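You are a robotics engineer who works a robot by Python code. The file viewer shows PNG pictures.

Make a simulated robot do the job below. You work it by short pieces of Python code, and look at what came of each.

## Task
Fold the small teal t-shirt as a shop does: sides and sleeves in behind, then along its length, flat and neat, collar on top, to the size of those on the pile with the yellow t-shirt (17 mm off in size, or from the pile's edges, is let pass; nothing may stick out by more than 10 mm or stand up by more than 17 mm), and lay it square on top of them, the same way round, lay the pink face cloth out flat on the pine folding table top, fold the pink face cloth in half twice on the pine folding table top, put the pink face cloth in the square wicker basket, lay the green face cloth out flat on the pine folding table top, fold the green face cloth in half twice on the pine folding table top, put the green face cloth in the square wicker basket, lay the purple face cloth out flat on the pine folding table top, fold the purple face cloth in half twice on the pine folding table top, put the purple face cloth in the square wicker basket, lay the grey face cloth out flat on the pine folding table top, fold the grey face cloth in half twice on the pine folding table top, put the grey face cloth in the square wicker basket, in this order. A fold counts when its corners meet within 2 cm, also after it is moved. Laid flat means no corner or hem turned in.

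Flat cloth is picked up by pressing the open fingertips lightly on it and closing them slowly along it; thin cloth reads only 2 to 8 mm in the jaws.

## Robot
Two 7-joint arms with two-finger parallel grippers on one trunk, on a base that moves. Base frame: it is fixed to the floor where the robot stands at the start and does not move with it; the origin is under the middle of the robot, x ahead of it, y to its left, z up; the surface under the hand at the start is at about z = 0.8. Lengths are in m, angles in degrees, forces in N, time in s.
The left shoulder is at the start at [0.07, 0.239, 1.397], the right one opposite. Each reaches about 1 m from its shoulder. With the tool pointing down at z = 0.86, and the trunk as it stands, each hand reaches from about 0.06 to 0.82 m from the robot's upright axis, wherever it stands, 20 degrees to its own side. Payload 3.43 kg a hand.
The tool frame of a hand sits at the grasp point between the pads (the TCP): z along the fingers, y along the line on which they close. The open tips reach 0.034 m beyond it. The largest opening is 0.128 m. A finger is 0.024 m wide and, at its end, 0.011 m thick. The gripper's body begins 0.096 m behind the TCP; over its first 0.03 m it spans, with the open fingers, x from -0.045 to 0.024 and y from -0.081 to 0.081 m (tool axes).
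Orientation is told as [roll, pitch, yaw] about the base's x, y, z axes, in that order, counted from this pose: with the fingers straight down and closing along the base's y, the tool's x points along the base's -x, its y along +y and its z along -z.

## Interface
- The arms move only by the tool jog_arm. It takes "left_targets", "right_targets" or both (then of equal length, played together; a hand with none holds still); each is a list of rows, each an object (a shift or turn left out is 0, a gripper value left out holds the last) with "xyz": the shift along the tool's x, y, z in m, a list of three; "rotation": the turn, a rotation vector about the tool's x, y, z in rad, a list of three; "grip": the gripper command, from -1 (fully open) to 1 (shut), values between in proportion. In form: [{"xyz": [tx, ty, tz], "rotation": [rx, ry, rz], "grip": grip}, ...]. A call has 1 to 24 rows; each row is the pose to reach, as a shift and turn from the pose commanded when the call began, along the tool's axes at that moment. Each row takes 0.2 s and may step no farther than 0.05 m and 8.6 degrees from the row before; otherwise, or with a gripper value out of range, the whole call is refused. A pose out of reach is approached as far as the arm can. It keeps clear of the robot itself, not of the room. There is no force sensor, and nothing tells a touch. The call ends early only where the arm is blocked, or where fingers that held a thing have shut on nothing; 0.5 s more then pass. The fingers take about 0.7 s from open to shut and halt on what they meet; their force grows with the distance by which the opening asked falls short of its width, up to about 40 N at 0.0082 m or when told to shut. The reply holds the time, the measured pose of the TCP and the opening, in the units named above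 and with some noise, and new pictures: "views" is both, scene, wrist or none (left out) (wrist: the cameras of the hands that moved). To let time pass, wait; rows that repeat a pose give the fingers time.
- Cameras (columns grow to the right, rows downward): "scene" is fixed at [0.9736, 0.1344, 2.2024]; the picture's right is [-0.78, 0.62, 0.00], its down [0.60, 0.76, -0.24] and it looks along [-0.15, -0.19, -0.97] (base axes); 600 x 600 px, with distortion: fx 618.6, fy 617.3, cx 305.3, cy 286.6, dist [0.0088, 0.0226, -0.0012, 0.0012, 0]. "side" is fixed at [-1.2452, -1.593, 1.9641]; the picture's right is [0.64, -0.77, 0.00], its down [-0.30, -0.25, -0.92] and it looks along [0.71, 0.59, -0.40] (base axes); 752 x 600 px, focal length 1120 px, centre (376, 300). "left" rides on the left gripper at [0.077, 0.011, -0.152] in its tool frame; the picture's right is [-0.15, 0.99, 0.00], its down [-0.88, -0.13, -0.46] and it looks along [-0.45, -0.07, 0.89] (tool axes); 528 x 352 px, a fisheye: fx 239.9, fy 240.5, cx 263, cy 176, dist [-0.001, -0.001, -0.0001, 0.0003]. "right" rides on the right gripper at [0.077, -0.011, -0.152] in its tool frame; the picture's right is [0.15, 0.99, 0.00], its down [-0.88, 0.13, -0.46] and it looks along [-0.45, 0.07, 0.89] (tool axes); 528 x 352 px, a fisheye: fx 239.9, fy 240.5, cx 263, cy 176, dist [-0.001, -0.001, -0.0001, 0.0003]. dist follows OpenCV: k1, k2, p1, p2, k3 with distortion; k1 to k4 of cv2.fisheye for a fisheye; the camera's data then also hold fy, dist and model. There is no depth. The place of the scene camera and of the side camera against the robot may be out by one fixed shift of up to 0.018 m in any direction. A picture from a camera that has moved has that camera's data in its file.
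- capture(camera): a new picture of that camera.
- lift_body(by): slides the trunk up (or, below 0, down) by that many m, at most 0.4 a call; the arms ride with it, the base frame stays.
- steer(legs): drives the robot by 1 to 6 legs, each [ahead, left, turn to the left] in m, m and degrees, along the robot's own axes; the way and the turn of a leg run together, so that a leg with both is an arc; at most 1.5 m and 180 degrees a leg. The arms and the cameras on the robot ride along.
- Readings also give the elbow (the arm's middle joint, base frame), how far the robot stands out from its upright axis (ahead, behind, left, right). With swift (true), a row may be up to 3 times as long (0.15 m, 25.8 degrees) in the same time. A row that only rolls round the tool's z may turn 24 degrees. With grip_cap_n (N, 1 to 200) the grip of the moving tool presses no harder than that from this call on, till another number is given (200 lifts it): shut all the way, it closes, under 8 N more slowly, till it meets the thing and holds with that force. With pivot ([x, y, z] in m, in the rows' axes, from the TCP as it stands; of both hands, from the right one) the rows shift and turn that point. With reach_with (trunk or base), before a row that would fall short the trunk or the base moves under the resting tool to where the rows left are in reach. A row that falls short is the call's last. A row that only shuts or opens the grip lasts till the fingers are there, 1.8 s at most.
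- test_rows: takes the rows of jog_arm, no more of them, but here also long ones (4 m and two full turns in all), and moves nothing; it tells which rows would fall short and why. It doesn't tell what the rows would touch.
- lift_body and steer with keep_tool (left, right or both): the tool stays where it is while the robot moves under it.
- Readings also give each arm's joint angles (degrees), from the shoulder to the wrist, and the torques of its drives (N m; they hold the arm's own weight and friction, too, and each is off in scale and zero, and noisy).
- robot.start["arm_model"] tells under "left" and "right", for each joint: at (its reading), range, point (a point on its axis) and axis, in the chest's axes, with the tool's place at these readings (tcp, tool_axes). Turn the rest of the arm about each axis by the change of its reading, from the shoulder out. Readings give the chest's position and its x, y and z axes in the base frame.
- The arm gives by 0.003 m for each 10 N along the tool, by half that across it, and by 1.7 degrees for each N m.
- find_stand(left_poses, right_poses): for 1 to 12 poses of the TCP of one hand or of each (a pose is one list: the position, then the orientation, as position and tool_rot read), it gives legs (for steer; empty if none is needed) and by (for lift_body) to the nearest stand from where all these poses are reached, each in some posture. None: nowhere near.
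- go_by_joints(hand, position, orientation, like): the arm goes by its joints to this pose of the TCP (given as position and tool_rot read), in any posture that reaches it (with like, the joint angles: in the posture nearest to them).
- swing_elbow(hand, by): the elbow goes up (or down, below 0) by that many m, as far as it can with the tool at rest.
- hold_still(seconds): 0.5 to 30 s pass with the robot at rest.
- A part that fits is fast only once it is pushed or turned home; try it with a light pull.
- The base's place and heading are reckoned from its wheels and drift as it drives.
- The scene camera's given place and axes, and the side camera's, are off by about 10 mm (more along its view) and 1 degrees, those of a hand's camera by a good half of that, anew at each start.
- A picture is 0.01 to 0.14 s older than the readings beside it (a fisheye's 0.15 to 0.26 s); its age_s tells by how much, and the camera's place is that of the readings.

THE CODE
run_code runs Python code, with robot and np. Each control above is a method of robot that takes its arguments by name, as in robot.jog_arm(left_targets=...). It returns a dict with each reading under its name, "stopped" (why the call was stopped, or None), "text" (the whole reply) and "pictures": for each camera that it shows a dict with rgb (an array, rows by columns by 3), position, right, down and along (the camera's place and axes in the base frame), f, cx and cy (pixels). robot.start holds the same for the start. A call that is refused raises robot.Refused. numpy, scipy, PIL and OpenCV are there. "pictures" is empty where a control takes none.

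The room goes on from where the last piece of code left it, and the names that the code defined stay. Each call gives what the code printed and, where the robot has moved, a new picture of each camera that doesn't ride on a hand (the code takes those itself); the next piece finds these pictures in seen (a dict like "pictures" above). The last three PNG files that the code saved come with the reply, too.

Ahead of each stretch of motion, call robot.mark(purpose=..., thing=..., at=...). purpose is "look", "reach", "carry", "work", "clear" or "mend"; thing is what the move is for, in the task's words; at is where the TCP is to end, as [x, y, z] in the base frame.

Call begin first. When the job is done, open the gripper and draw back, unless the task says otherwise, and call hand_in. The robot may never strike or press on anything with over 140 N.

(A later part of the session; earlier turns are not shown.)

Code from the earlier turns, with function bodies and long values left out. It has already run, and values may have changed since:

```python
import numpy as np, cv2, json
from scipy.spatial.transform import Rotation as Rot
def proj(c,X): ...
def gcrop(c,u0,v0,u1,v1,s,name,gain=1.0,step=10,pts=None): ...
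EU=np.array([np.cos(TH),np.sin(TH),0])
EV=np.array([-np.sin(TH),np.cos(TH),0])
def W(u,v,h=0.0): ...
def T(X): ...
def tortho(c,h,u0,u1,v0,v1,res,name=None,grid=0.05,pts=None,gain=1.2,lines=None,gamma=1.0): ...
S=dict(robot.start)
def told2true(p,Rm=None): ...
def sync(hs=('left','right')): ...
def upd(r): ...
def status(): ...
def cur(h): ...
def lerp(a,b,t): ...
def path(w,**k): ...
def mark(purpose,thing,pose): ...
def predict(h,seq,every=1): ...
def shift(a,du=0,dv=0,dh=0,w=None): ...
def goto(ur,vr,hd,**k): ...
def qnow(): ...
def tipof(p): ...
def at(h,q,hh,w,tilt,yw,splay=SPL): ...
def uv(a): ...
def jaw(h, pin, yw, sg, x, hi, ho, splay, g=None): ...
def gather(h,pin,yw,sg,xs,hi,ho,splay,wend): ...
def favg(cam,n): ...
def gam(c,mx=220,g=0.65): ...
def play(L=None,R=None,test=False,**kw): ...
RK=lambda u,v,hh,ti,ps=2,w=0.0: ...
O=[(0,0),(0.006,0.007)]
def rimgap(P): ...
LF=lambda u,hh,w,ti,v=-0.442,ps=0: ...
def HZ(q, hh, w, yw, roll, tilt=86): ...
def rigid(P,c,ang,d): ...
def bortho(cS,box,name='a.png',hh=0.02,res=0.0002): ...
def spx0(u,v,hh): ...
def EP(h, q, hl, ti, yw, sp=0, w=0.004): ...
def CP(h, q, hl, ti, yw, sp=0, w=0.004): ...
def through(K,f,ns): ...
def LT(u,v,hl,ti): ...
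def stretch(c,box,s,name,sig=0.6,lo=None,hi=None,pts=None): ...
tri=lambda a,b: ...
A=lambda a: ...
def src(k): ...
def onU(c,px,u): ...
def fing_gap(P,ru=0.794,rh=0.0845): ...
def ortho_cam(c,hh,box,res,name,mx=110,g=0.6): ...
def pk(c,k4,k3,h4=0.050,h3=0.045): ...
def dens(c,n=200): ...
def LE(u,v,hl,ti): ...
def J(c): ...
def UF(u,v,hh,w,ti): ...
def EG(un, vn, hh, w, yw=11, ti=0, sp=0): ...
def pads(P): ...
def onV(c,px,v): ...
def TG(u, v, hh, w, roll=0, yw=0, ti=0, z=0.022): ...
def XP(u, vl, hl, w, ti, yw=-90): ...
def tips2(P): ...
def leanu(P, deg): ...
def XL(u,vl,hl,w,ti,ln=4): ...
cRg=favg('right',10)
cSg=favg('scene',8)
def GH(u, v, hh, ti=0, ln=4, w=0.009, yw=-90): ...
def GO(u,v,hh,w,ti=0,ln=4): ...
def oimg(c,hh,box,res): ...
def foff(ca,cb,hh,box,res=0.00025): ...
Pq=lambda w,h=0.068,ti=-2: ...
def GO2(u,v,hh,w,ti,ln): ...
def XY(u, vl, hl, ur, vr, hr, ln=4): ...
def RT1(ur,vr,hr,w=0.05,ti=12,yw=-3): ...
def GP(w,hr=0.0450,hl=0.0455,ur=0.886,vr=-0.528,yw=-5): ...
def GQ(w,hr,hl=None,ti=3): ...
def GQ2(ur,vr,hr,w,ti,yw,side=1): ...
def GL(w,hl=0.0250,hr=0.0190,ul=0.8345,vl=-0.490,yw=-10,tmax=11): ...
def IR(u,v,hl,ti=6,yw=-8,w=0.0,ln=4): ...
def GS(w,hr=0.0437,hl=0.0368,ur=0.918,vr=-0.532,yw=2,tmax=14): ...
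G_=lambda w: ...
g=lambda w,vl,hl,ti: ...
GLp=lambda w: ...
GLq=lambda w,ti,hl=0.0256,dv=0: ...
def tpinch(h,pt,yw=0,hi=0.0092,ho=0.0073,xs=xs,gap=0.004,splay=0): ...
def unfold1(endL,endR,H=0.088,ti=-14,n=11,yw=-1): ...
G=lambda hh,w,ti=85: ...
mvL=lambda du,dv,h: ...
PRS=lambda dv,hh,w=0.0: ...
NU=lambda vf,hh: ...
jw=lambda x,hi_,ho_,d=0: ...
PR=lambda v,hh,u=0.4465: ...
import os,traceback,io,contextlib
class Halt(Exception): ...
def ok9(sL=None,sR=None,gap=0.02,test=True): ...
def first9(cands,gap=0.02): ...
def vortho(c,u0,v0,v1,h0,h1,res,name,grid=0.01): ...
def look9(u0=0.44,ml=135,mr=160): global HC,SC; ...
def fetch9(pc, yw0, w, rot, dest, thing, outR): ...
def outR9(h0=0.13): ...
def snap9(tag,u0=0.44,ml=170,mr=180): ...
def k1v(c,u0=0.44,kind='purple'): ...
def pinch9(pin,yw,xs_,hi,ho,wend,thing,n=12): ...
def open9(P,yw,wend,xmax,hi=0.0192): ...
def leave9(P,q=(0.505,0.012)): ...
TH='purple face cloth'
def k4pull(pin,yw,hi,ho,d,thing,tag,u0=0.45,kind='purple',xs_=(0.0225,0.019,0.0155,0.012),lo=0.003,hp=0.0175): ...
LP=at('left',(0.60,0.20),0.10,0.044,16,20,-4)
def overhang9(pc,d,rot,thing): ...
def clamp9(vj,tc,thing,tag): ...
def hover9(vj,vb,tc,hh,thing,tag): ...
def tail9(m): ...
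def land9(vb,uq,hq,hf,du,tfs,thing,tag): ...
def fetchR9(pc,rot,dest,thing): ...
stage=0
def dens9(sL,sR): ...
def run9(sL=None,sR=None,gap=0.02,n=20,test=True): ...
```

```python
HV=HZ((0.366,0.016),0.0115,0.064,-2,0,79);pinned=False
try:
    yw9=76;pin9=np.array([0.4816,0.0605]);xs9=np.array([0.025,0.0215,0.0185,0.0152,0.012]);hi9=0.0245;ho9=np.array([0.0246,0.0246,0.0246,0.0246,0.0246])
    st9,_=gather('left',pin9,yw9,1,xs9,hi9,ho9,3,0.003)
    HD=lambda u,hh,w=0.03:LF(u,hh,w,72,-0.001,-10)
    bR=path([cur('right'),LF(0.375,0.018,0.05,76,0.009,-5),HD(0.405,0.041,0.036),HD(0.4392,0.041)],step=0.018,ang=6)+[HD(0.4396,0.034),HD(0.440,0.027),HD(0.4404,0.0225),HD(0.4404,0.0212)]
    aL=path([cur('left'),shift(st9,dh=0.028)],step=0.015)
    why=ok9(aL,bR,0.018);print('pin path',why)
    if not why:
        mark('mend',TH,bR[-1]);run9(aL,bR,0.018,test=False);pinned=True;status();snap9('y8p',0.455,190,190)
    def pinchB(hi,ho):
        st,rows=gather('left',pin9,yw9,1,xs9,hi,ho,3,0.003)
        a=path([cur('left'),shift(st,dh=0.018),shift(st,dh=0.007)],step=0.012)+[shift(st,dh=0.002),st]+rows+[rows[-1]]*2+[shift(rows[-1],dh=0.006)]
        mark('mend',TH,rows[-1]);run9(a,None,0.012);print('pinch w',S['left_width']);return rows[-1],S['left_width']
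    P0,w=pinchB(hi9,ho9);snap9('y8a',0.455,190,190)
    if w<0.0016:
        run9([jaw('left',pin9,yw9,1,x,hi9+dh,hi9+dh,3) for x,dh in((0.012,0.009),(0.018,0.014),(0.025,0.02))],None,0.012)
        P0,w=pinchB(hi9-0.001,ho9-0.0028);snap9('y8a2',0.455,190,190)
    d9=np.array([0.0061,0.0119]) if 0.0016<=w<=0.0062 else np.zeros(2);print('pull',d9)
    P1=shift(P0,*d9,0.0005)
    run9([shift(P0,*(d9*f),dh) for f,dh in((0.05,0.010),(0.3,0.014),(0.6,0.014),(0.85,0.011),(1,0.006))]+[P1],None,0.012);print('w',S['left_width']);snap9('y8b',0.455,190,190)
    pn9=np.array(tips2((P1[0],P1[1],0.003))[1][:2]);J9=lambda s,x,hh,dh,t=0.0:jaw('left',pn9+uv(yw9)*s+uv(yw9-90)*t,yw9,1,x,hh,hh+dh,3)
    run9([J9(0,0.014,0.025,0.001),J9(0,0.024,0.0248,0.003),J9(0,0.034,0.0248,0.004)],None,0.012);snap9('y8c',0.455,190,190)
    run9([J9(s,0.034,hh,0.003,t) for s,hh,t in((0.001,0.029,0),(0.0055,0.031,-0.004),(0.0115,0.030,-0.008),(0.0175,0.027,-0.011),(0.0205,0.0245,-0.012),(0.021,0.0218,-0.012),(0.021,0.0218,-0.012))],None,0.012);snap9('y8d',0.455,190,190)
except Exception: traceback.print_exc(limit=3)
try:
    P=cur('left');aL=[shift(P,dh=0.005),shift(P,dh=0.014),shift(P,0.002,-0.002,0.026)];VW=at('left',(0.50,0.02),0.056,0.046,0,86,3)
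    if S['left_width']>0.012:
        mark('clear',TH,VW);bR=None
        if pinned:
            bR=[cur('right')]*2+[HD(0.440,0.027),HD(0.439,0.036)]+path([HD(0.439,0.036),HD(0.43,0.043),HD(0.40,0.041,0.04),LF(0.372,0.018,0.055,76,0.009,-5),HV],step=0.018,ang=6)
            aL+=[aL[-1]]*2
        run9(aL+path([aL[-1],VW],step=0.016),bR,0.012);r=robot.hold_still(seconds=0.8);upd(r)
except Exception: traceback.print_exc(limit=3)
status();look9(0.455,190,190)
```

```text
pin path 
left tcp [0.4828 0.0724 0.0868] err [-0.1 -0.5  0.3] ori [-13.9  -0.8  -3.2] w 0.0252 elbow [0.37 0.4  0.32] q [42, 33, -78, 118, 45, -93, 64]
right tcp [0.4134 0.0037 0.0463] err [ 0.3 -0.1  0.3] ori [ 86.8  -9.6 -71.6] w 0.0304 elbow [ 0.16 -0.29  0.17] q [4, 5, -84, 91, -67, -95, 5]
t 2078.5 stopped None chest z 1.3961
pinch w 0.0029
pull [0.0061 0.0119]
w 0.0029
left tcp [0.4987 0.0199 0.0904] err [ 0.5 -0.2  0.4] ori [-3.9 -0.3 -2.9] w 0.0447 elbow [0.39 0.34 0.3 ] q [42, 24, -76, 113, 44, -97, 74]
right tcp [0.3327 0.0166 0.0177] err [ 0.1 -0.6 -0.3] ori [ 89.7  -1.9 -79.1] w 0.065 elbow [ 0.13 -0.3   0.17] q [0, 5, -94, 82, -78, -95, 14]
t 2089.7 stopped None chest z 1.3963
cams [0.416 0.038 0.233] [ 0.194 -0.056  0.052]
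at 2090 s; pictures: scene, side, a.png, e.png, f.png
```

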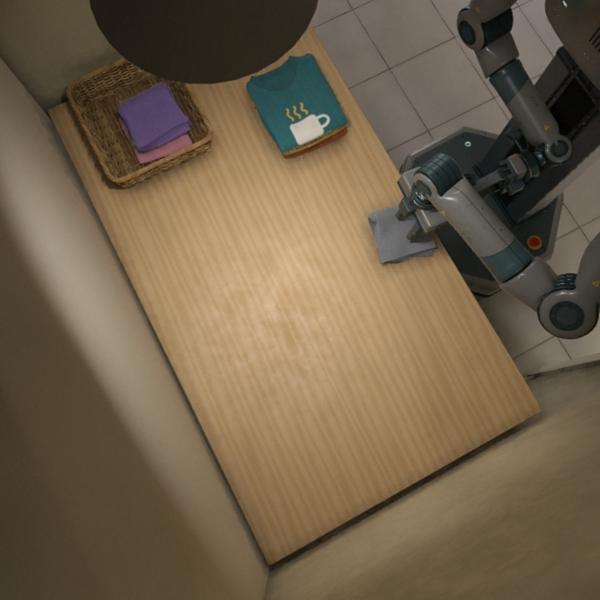

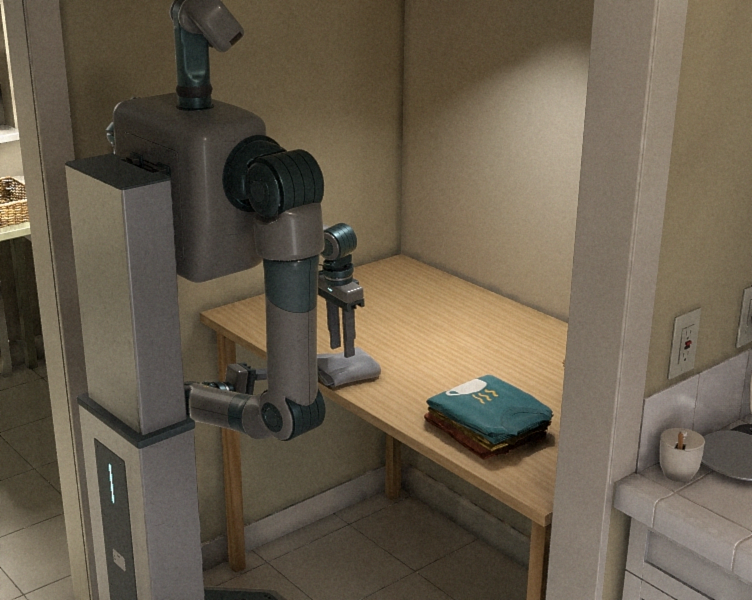

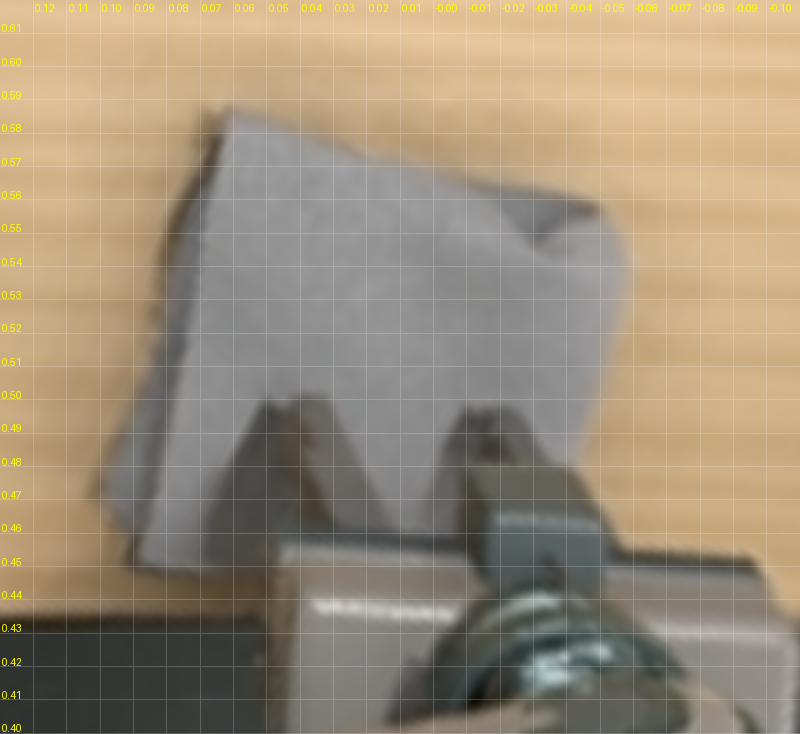

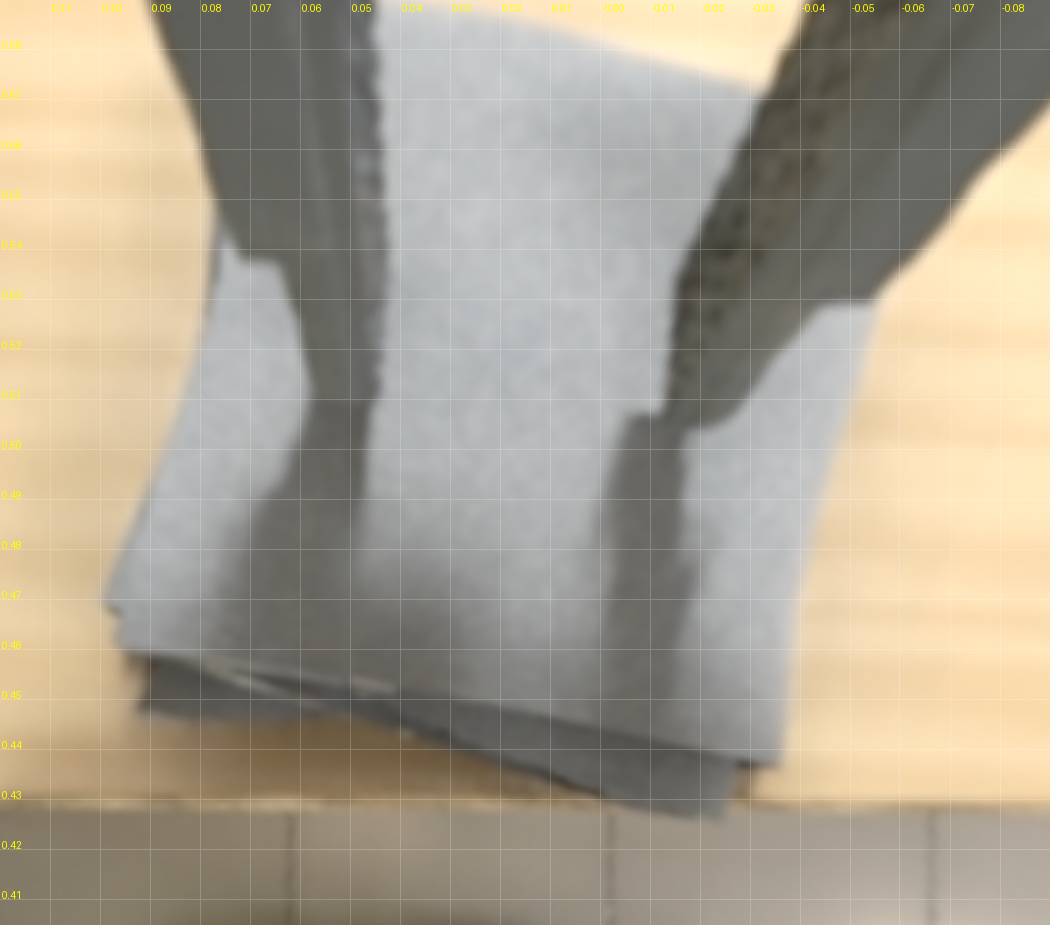

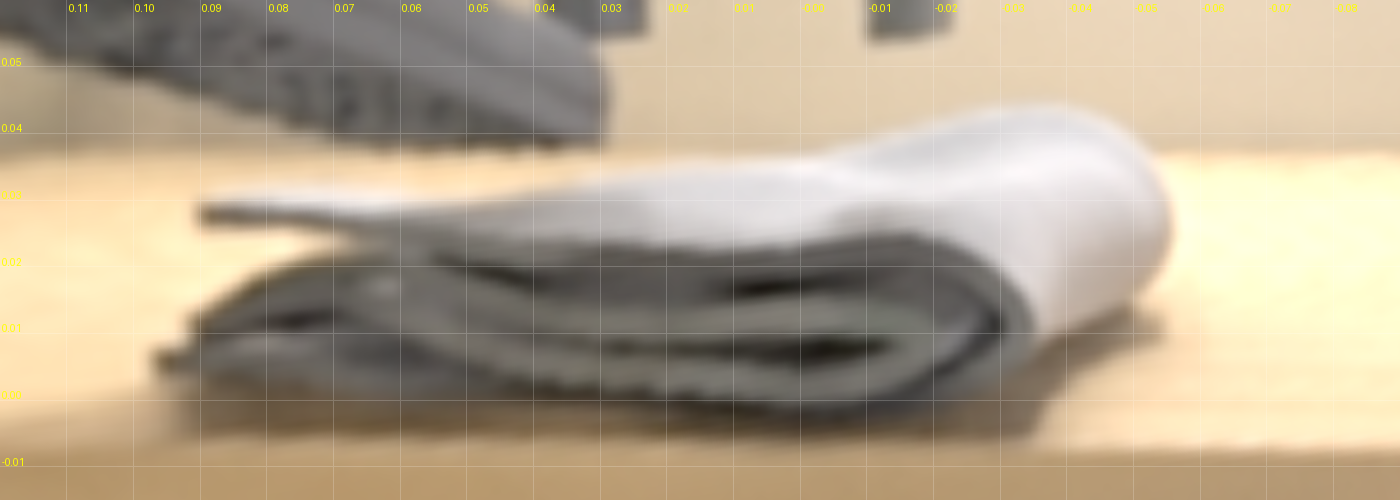

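```python
def clampB(vj,tcs,thing,tag):
    P0=cur('left');t=tipof(P0)
    sL=[shift(P0,dh=0.006)]+path([shift(P0,dh=0.006),shift(P0,dh=0.028),at('left',(0.495,t[1]+0.045),0.08,0.04,3,80,0),at('left',(0.55,0.17),0.11,0.046,10,50,-3),LP],step=0.035)
    cands=[];info=[]
    for tc in tcs:
        b=path([cur('right'),RK(0.380,vj-0.001,0.007,79,0,0.066),RK(0.4232,vj,0.006,79,0,0.063)],step=0.02)+[RK(0.4232,vj,0.008,79,0,0.049),RK(0.4232,vj,0.010,79,0,0.037),RK(0.4232,vj,0.0115,78,0,0.029)]
        n=int(np.ceil((78-tc)/6.5));hc=0.0125+max(0,52-tc)*0.00012;uc=0.425+max(0,52-tc)*0.00012
        b+=[RK(0.4232+(uc-0.4232)*f,vj,0.0115+(hc+0.003-0.0115)*f,78+(tc-78)*f,0,0.029) for f in np.linspace(0,1,n+1)[1:]]
        b+=[RK(uc,vj,hc+0.002,tc,0,0.024),RK(uc,vj,hc+0.001,tc,0,0.019)]+[RK(uc,vj,hc,tc,0,w) for w in(0.014,0.0,0.0)]
        for k in(2,7): cands.append((sL,[cur('right')]*k+b));info.append(tc)
    i=first9(cands,0.024);mark('reach',thing,cands[i][1][-1]);run9(*cands[i],test=False);w=S['right_width'];print('clamp tilt',info[i],'w',w)
    gcrop(gam(favg('right',6),190,0.7),170,30,330,260,5,tag+'_cr.png',1.0,10);tortho(gam(favg('scene',8),215,0.8),0.016,0.36,0.58,-0.11,0.14,0.0003,tag+'_cs.png',grid=0.01,gain=1.0)
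    if not 0.0092<=w<=0.017: raise Halt('clamp')
    return info[i]
def hoverB(vj,vb,tc,hh,thing,tag):
    cands=[(None,path([cur('right')]+[RK(*k,0) for k in K],step=0.028,ang=6)) for K in([(0.433,vj,0.042,max(tc,38)),(0.465,vj-0.015,0.087,48),(0.54,vj-0.08,0.14,46),(0.66,-0.15,0.19,44)],[(0.433,vj,0.042,max(tc,46)),(0.465,vj-0.015,0.085,54),(0.54,vj-0.08,0.14,44),(0.66,-0.15,0.19,38)])]
    i=first9(cands);mark('carry',thing,RK(0.935,vb,hh,48,-8));run9(*cands[i],n=25,test=False)
    goto(0.21,-0.04,0.85);t0s=(50,45,41)
    cands=[(None,path([cur('right'),RK(0.885,-0.26,0.232,(44+t0)/2,-3),RK(0.925,-0.43,0.236,t0,-6),RK(0.935,vb+0.010,0.226,t0,-8),RK(0.935,vb+0.008,hh,t0,-8)],step=0.035,ang=6)) for t0 in t0s]
    i=first9(cands);run9(*cands[i],n=25,test=False);r=robot.hold_still(seconds=0.5);upd(r);du=0.008
    try:
        c=favg('scene',10);bortho(c,(0.78,1.08,-0.66,-0.36),tag+'_hs.png',hh-0.085,0.0004);gcrop(gam(favg('right',6),170,0.7),170,20,420,260,4,tag+'_hr.png',1.0,10)
        c2=dict(c);c2['position']=c['position']-EU*O[1][0]-EV*O[1][1];im=tortho(gam(c2,165,0.9),hh-0.085,0.88,1.06,-0.62,-0.39,0.0005,None,gain=1.0).astype(float)
        mx=im.max(2);ut=tail9(((mx-im.min(2))<0.16*mx)&(mx>60));print('tail',ut)
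        if ut is not None: du=0.4*0.008+0.6*float(np.clip(ut-tipof(cur('right'))[0],-0.008,0.035))
    except Exception: traceback.print_exc(limit=2)
    return t0s[i],max(du,0.0)
def landB(vb,uq,L,hq,hf,du,t0,tfs,thing,tag):
    s_=L/0.104;arc=[(a*s_,b*s_) for a,b in((0.012,0.087),(0.035,0.081),(0.062,0.066),(0.086,0.044),(0.099,0.025))];dz=float(np.interp(du,*zip(*arc)));uf=uq-L;h1=tipof(cur('right'))[2]
    pts=[(du,max(dz+0.018,h1-hq-0.008)),(du,dz+0.003)]+[p for p in arc if p[0]>du+0.008]
    for tf in tfs:
        G=lambda a,b,f:RK(uq-a,vb+0.008*(1-f),hq+b,t0+(tf-t0)*min(1,f*2.0),-8*(1-f))
        s=path([cur('right')]+[G(a,b,(a-du)/(L-du)) for a,b in pts]+[RK(uf,vb,hf,tf,0)],step=0.015,ang=4)
        tl=np.array([tf-2,tf-6,tf-12,tf-19.5,tf-27.5,tf-35.5,tf-43.5,tf-51]).clip(5,90)
        rel=[LF(uf+a,hf+b,w,t,vb) for (a,b,w),t in zip(((-.004,-.0045,.018),(-.009,-.007,.028),(-.017,-.009,.037),(-.027,-.010,.046),(-.037,-.0095,.054),(-.044,-.0065,.06),(-.048,-.001,.064),(-.048,.016,.064)),tl)]+[LF(uf-0.046,hf+0.04,0.062,8,vb)]
        g=min(rimgap(p)[0] for p in s[-4:]+rel);why=ok9(None,s+rel);print('tilt',tf,'rim',g,why)
        if g>=0.014 and not why: break
    else: raise Halt('landing')
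    mark('carry',thing,s[-1]);run9(None,s[:-4],n=25,test=False);bortho(favg('scene',6),(0.78,1.04,-0.64,-0.38),tag+'_l1.png',hq,0.0003)
    run9(None,s[-4:],n=25,test=False);bortho(favg('scene',8),(0.78,1.04,-0.64,-0.38),tag+'_l2.png',hq,0.0003);gcrop(gam(favg('right',6),150,0.7),150,20,380,260,4,tag+'_l2r.png',1.0,10)
    mark('clear',thing,rel[-1]);run9(None,rel,n=25,test=False);r=robot.hold_still(seconds=0.8);upd(r)
stage=0
try:
    pc9=np.array([0.508,0.028]);P=at('left',pc9,0.0185,0.018,0,77,3)
    a=path([cur('left'),shift(P,dh=0.028),shift(P,dh=0.014)],step=0.016)+[shift(P,dh=0.006),shift(P,dh=0.0015),P]+[rigid(P,pc9,11.5*t,np.array([-0.048,0.006])*t) for t in(0.06,0.2,0.38,0.57,0.76,0.92,1.0)]
    mark('carry',TH,a[-1]);run9(a,None);stage=1
    c_={h:favg(h,8) for h in('left','right')};tortho(gam(c_['left'],190,0.75),0.012,0.37,0.55,-0.09,0.12,0.00025,'y9_top.png',grid=0.01,gain=1.0);vortho(gam(c_['right'],190,0.7),0.398,-0.09,0.12,-0.03,0.06,0.00018,'y9_side.png')
    tcG=clampB(0.033,(32,39,46,52),TH,'y9');stage=2
    t0G,duG=hoverB(0.033,-0.496,tcG,0.208,TH,'y9');stage=3;print('du',duG)
    landB(-0.496,0.958,0.094,0.085,0.097,duG,t0G,(58,54,50,46,42),TH,'y9');stage=4
except Exception: traceback.print_exc(limit=3)
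print('stage',stage);status()
cRg=favg('right',16);cSg=favg('scene',30);print('cam',T(cRg['position']).round(4))
gcrop(gam(favg('side',8),220,0.8),400,250,580,470,4,'y9_d.png',1.0,20)
bortho(cSg,(0.78,1.02,-0.62,-0.38),'y9_bs.png',0.09,0.00025);gcrop(gam(cRg,150,0.7),140,40,340,250,5,'y9_br.png',1.0,10);tortho(gam(cRg,150,0.7),0.09,0.80,0.88,-0.49,-0.40,0.0001,'y9_bo.png',grid=0.01,gain=1.0)
```

```text
clamp tilt 32 w 0.0107
base [ 0.2105 -0.0409  0.8526] None
candidate 0 right elbow [ 0.425 -0.605  0.253]
candidate 1 right elbow [ 0.439 -0.599  0.253]
candidate 2 right elbow [ 0.451 -0.593  0.254]
Traceback (most recent call last):
  File "code999", line 49, in <module>
    t0G,duG=hoverB(0.033,-0.496,tcG,0.208,TH,'y9');stage=3;print('du',duG)
            ~~~~~~^^^^^^^^^^^^^^^^^^^^^^^^^^^^^^^^
  File "code999", line 20, in hoverB
    i=first9(cands);run9(*cands[i],n=25,test=False);r=robot.hold_still(seconds=0.5);upd(r);du=0.008
  File "code991", line 28, in first9
    raise Halt('no candidate')
Halt: no candidate
stage 2
left tcp [0.751  0.2012 0.1328] err [0. 0. 0.] ori [-70.9   9.1 -13.7] w 0.0438 elbow [0.56 0.47 0.42] q [58, 42, -88, 114, 45, -87, 4]
right tcp [ 0.7912 -0.1437  0.2145] err [0. 0. 0.] ori [ 89.7  -0.5 -44.3] w 0.0104 elbow [ 0.49 -0.42  0.25] q [27, 23, -51, 125, -1, -97, -35]
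t 2104.4 stopped None chest z 1.3959
cam [ 0.6982 -0.22    0.3205]
at 2104 s; pictures: scene, side, y9_bs.png, y9_br.png, y9_bo.png
```

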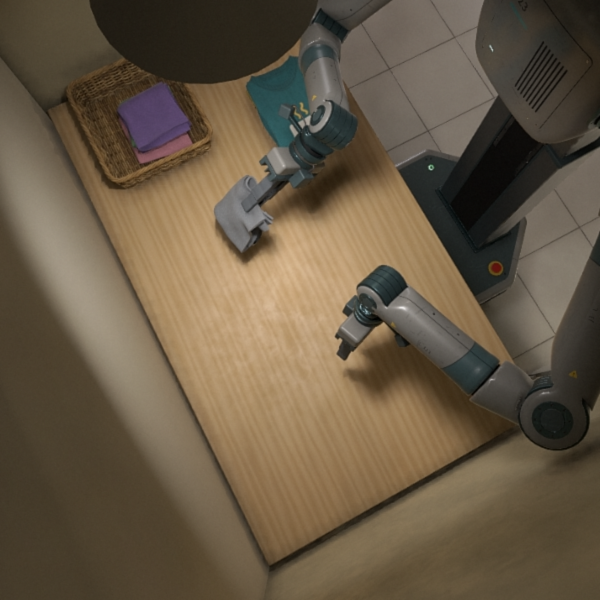

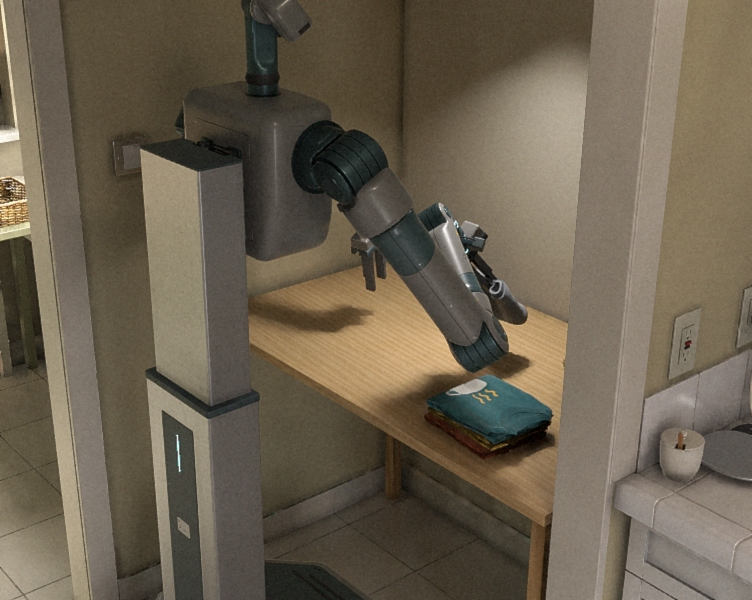

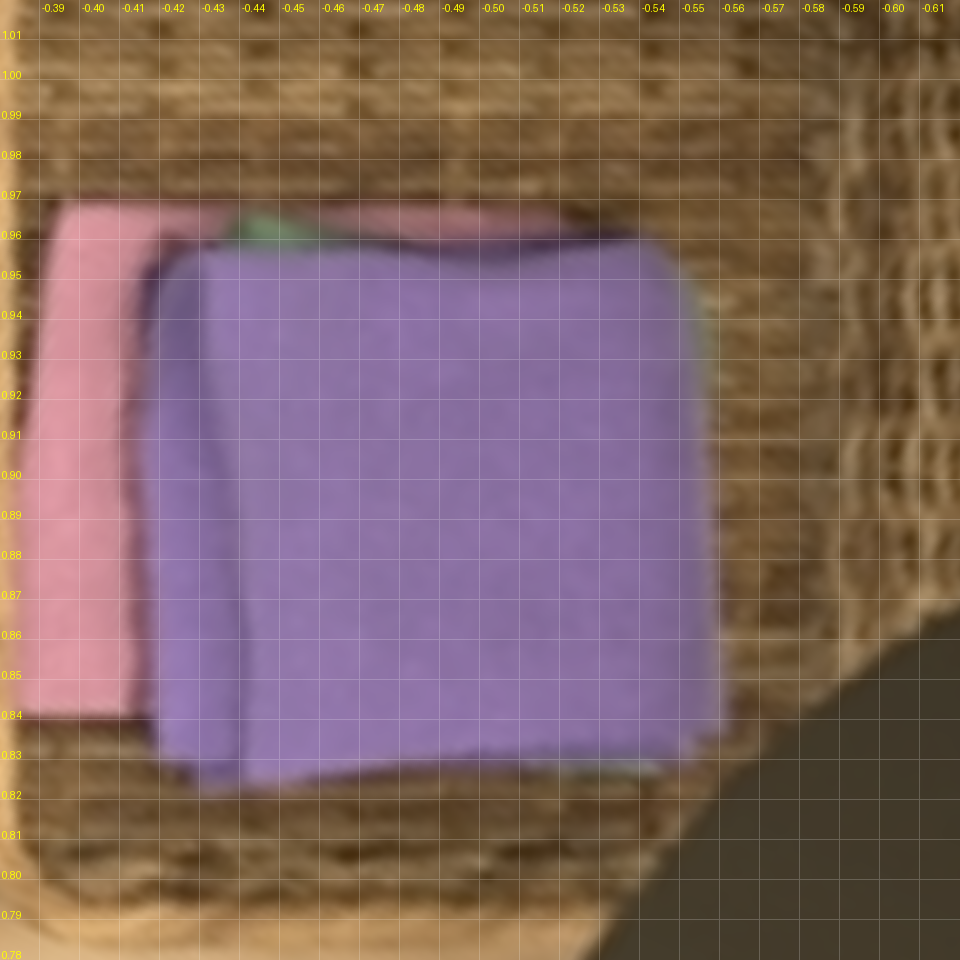

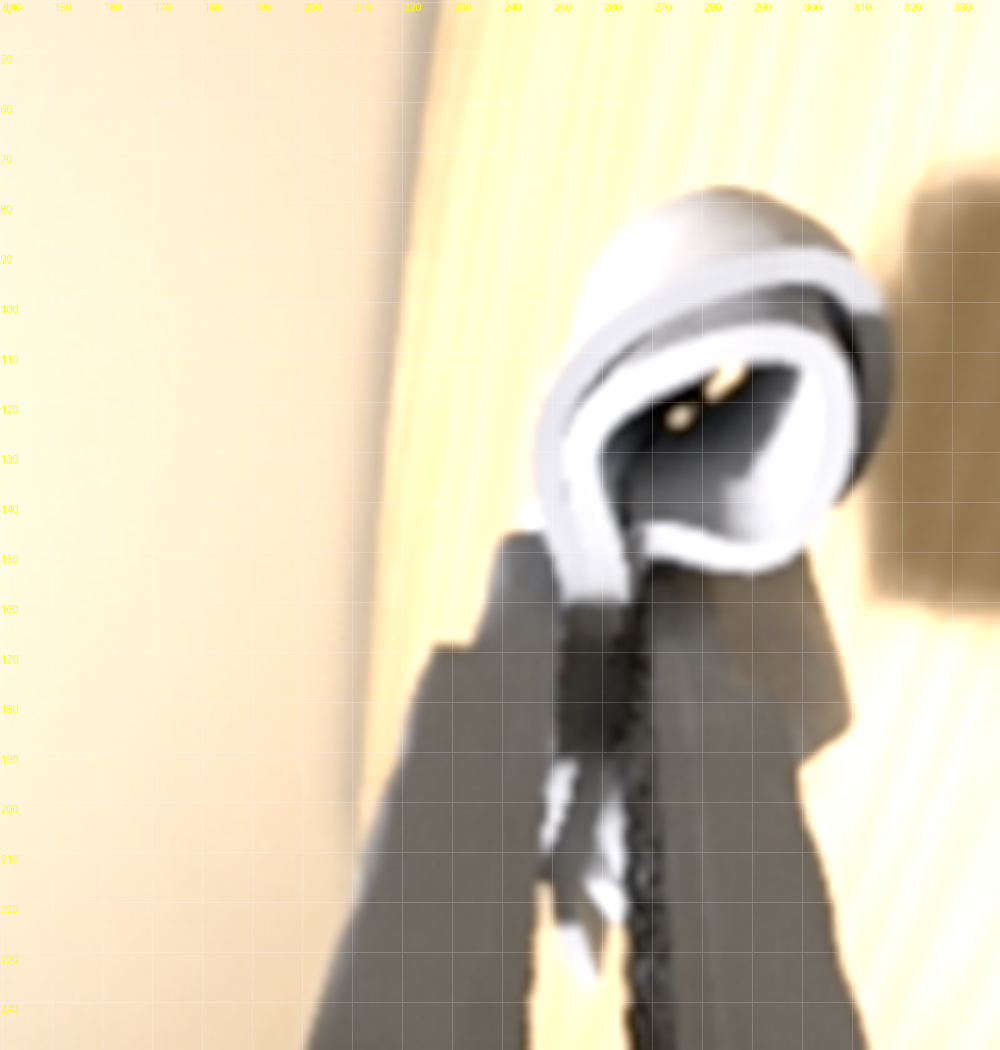

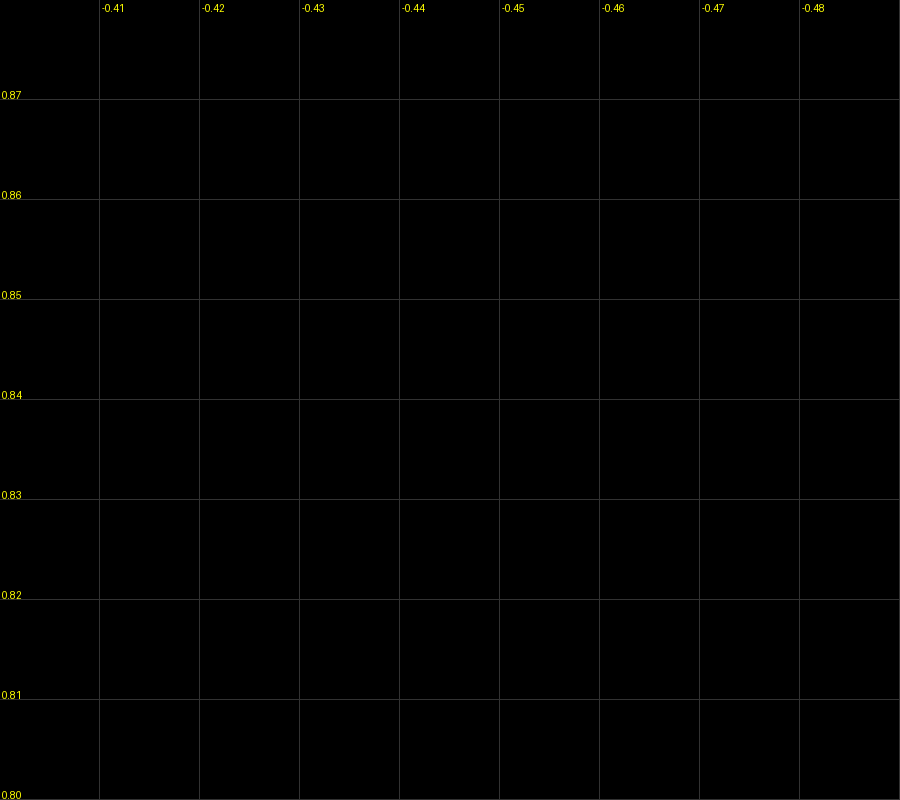

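View /workdir/runs/start0/y9_cr.png

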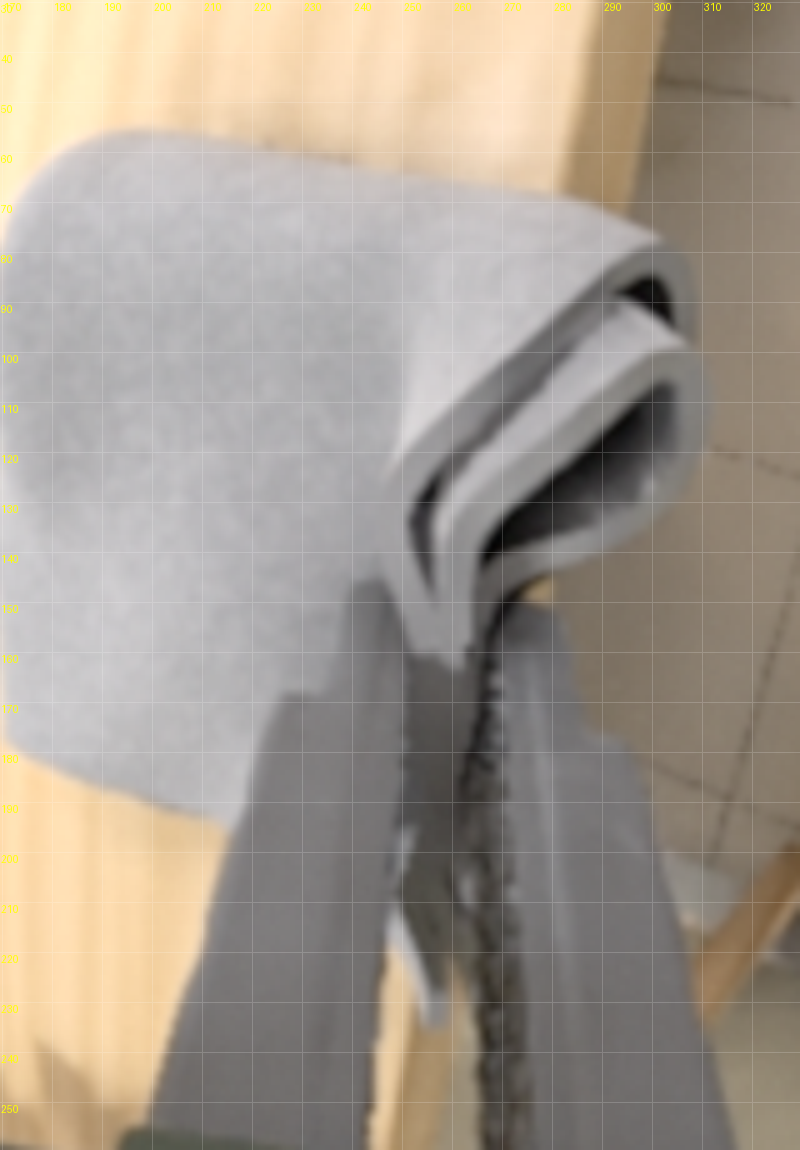

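View /workdir/runs/start0/y9_cs.png

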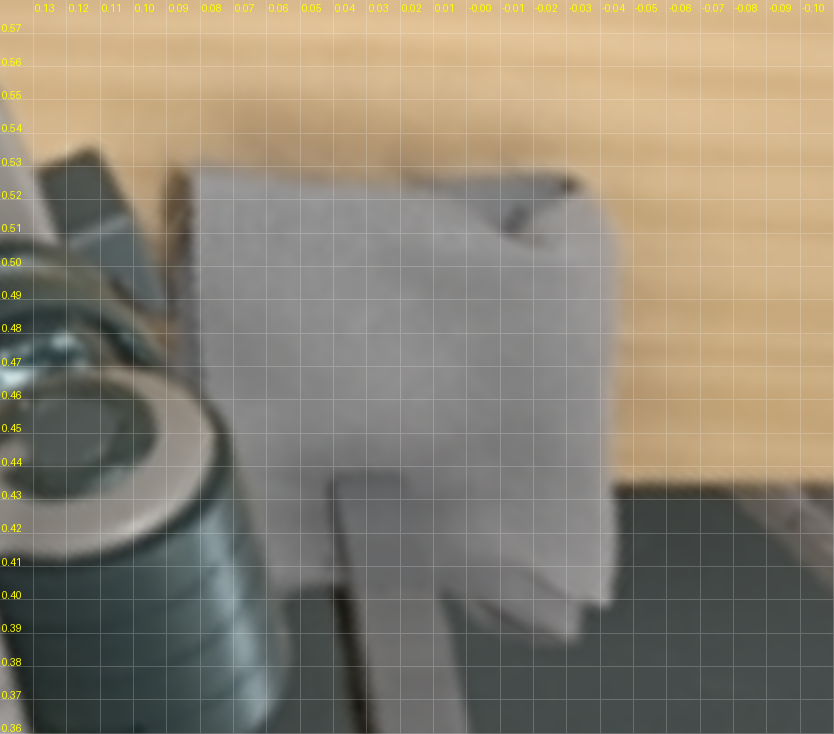

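View /workdir/runs/start0/y9_d.png

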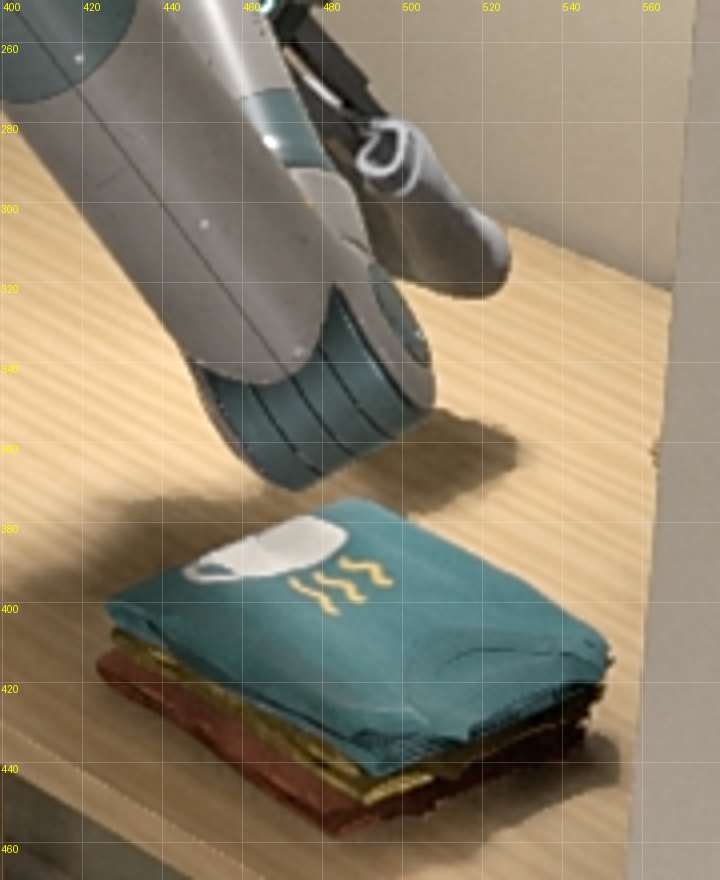

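View /workdir/runs/start0/y9_top.png

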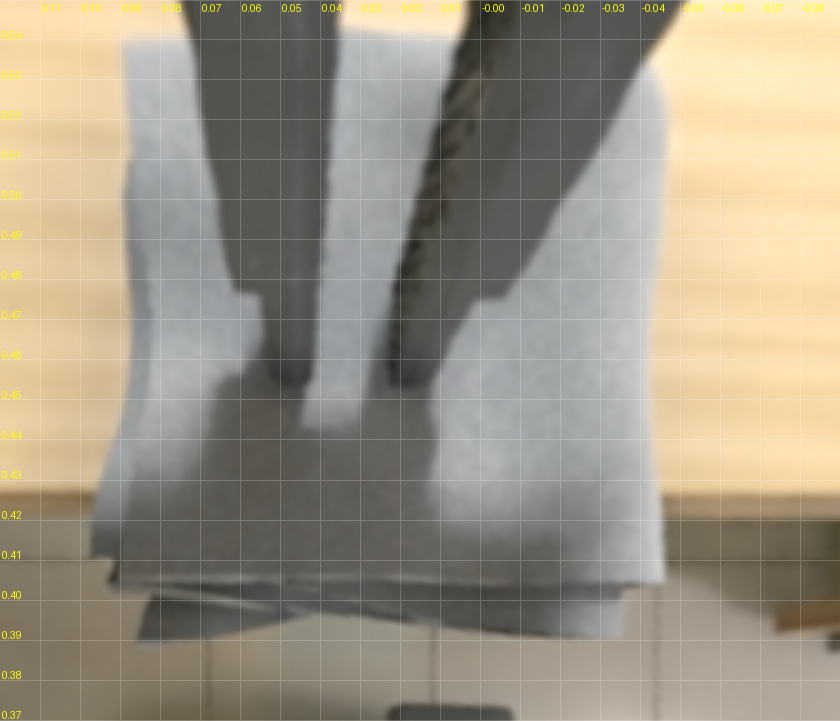

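View /workdir/runs/start0/y9_side.png

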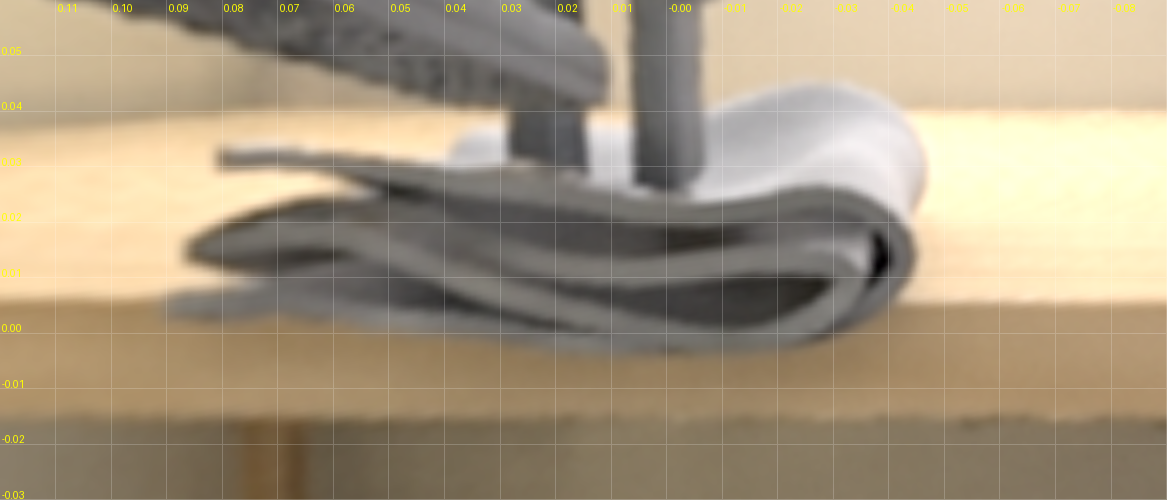

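```python
vbG=-0.496;uqG=0.958;LG=0.096;hqG=0.085;hfG=0.099;ufG=uqG-LG;TH='grey face cloth'
shutB=lambda s:[(p,R,0.0) for p,R,_ in s]
def hovB(t0,first=True):
    way=[cur('right')]+([RK(0.885,-0.26,0.232,(44+t0)/2,-3)] if first else [])+[RK(0.925,-0.43,0.236,t0,-6),RK(0.935,vbG+0.010,0.226,t0,-8),RK(0.935,vbG+0.008,0.208,t0,-8)]
    return shutB(path(way,step=0.035,ang=6))
def relB(tf):
    tl=np.array([tf-2,tf-6,tf-12,tf-19.5,tf-27.5,tf-35.5,tf-43.5,tf-51]).clip(6,90)
    return [LF(ufG+a,hfG+b,w,float(t),vbG) for (a,b,w),t in zip(((-.004,-.0045,.018),(-.009,-.007,.028),(-.017,-.0085,.037),(-.027,-.009,.046),(-.037,-.0085,.054),(-.044,-.006,.06),(-.048,-.001,.064),(-.048,.016,.064)),tl)]+[LF(ufG-0.046,hfG+0.04,0.062,9,vbG)]
def lanB(start,du,t0,tf):
    s_=LG/0.104;arc=[(a*s_,b*s_) for a,b in((0.012,0.087),(0.035,0.081),(0.062,0.066),(0.086,0.044),(0.099,0.026))];dz=float(np.interp(du,[a for a,b in arc],[b for a,b in arc]))
    pts=[(du,0.113),(du,dz+0.003)]+[p for p in arc if p[0]>du+0.008]
    G=lambda a,b,f:RK(uqG-a,vbG+0.008*(1-f),hqG+b,t0+(tf-t0)*min(1,f*2.0),-8*(1-f))
    return shutB(path([start]+[G(a,b,(a-du)/(LG-du)) for a,b in pts]+[RK(ufG,vbG,hfG,tf,0)],step=0.015,ang=4))
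def chkB(seq,lim=-0.592,tag=''):
    try:
        with contextlib.redirect_stdout(io.StringIO()):
            E=predict('right',seq);r=play(None,seq,test=True)
        over=(E[:,0]>0.42)&(E[:,1]<-0.2);hm=E[over,2].min() if over.any() else 1.0;good=E[:,1].min()>=lim and hm>=0.18 and 'every row' in r['text']
        print(tag,'elbow v %.3f h %.3f'%(E[:,1].min(),hm),'reach','every row' in r['text'],good);return good
    except Exception as e:
        print('check failed',e);return False
def pickB(combos,first,lim=-0.592):
    for t0,tf in combos:
        a=hovB(t0,first);s=lanB(a[-1],0.005,t0,tf);rel=relB(tf)
        if min(rimgap(p)[0] for p in s[-4:]+rel)>=0.014 and chkB(a+s+rel,lim,str((t0,tf))): return t0,tf
def swingB(by):
    try: r=robot.swing_elbow(hand='right',by=by);upd(r);print('elbow',T(told2true(S['right_elbow'])).round(3),'w',S['right_width'])
    except Exception as e: print('swing',e)
def goR(rows):
    _,rows=dens9(None,rows);return not play(None,rows,grip_cap_n=25)['bad']
ALL=[(50,58),(48,54),(45,50),(41,46),(35,41),(28,36)];t0G,tfG=41,46;duG=0.005;stage=0
try:
    mark('carry',TH,RK(ufG,vbG,hfG,54,0));swingB(-0.028);first=True;c9=pickB(ALL[:2],True)
    if c9 is None:
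        goR(shutB(path([cur('right'),RK(0.885,-0.26,0.232,44,-3),RK(0.905,-0.345,0.235,44,-4)],step=0.035,ang=6)));first=False
        swingB(-0.04);c9=pickB(ALL,False)
        if c9 is None: swingB(-0.03);c9=pickB(ALL,False) or pickB(ALL[::-1],False,-0.603) or ALL[-1]
    t0G,tfG=c9;print('tilts',c9)
    if not goR(hovB(t0G,first)): t0G,tfG=35,41;goR(hovB(t0G,False))
    r=robot.hold_still(seconds=0.5);upd(r);stage=1
except Exception: traceback.print_exc(limit=3)
try:
    c_=favg('scene',10);bortho(c_,(0.78,1.08,-0.66,-0.36),'z_hs.png',0.123,0.0004)
    c2_=dict(c_);c2_['position']=c_['position']-EU*O[1][0]-EV*O[1][1];im_=tortho(gam(c2_,165,0.9),0.123,0.88,1.06,-0.62,-0.39,0.0005,None,gain=1.0).astype(float)
    mx_=im_.max(2);ut=tail9(((mx_-im_.min(2))<0.16*mx_)&(mx_>60));print('tail',ut)
    if ut is not None: duG=max(-0.004,0.4*0.005+0.6*float(np.clip(ut-tipof(cur('right'))[0],-0.012,0.03)))
except Exception: traceback.print_exc(limit=2)
try:
    if tipof(cur('right'))[1]>-0.46:
        t0G,tfG=35,41;goR(hovB(t0G,tipof(cur('right'))[1]>-0.25))
    s9=lanB(cur('right'),duG,t0G,tfG)
    if not chkB(s9+relB(tfG),-0.594,'landing'):
        swingB(-0.035)
        for tf_ in [t for t in(58,54,50,46,41,36) if t<=tfG]:
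            s9=lanB(cur('right'),duG,t0G,tf_);tfG=tf_
            if chkB(s9+relB(tf_),-0.598,'landing %d'%tf_): break
    print('du',duG,'tilt',tfG);mark('carry',TH,s9[-1])
    if not goR(s9):
        tfG=42;goR(shutB(path([cur('right'),RK(ufG,vbG,hfG,tfG,0)],step=0.015,ang=4)))
    stage=2
except Exception: traceback.print_exc(limit=3)
try:
    bortho(favg('scene',8),(0.78,1.04,-0.64,-0.38),'z_l2.png',hqG,0.0003);gcrop(gam(favg('right',6),150,0.7),150,20,380,260,4,'z_l2r.png',1.0,10)
except Exception: traceback.print_exc(limit=2)
try:
    tp_=tipof(cur('right'));print('tips',tp_.round(4),'w',S['right_width'])
    if np.linalg.norm(tp_-np.array([ufG,vbG,hfG]))>0.015:
        tfG=42;goR(shutB(path([cur('right'),RK(0.90,vbG,max(0.15,tp_[2]),42,-3),RK(ufG,vbG,hfG,tfG,0)],step=0.018,ang=4)))
    rel9=relB(tfG);mark('clear',TH,rel9[-1]);goR(rel9);r=robot.hold_still(seconds=0.8);upd(r);stage=3
except Exception: traceback.print_exc(limit=3)
try:
    cRg=favg('right',16);cSg=favg('scene',30);print('cam',T(cRg['position']).round(4))
    bortho(cSg,(0.78,1.02,-0.62,-0.38),'z_bs.png',0.09,0.00025);gcrop(gam(cRg,150,0.7),140,40,340,250,5,'z_br.png',1.0,10);tortho(gam(cRg,150,0.7),0.09,0.80,0.88,-0.49,-0.40,0.0001,'z_bo.png',grid=0.01,gain=1.0)
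except Exception: traceback.print_exc(limit=2)
try:
    P=cur('right')
    outs=[path([P,RK(0.85,vbG+0.004,0.168,ti,0,0.07),RK(0.845,-0.43,0.20,ti+10,0,0.08),RK(0.835,-0.30,0.20,32,0,0.08),RK(0.814,-0.19,0.19,36,0,0.08)],step=0.035,ang=6) for ti in(14,22)]
    o9=next((o for o in outs if chkB(o,-0.598,'out')),outs[1]);mark('clear',TH,RK(0.66,-0.19,0.19,36,0));goR(o9);stage=4
    try: gcrop(gam(favg('right',14),150,0.7),120,0,400,150,5,'z_or.png',1.0,10)
    except Exception: pass
    goto(0.056,-0.043,1.15);r=robot.hold_still(seconds=1.0);upd(r);stage=5
except Exception: traceback.print_exc(limit=3)
print('stage',stage);status()
cF=favg('scene',40);bortho(cF,(0.80,0.88,-0.49,-0.41),'z_zoom.png',0.09,0.0001)
gcrop(gam(favg('side',8),220,0.8),400,300,580,470,5,'z_d.png',1.0,20)
tortho(gam(cF,200,0.8),0.06,0.42,1.10,-0.67,-0.10,0.0007,'z_all.png',grid=0.05,gain=1.0);bortho(cF,(0.78,1.02,-0.62,-0.38),'z_fin.png',0.09,0.00025)
```

```text
elbow [ 0.458 -0.387  0.22 ] w 0.0104
(50, 58) elbow v -0.614 h 0.225 reach True False
(48, 54) elbow v -0.607 h 0.225 reach True False
elbow [ 0.458 -0.452  0.245] w 0.0104
(50, 58) elbow v -0.562 h 0.247 reach True True
tilts (50, 58)
tail px 55840 v -0.44 u [0.941 0.962 0.987]
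tail 0.9490000000000001
landing elbow v -0.560 h 0.257 reach True True
du 0.010400000000000006 tilt 58
tips [ 0.862 -0.496  0.099] w 0.0104
cam [ 0.8278 -0.574   0.3164]
out elbow v -0.559 h 0.233 reach True True
base [ 0.0596 -0.0408  1.1526] None
stage 5
left tcp [0.5982 0.2025 0.1324] err [-0.4  0.1  0.3] ori [-70.6   9.2 -13.7] w 0.0438 elbow [0.41 0.47 0.42] q [58, 42, -88, 114, 45, -87, 4]
right tcp [ 0.6434 -0.1888  0.2174] err [-0.6 -0.1  0.3] ori [ 90.4   0.3 -35.9] w 0.0803 elbow [ 0.32 -0.41  0.23] q [22, 21, -35, 125, 8, -101, -49]
t 2126.0 stopped None chest z 1.3957
at 2126 s; pictures: scene, side, z_d.png, z_all.png, z_fin.png
```

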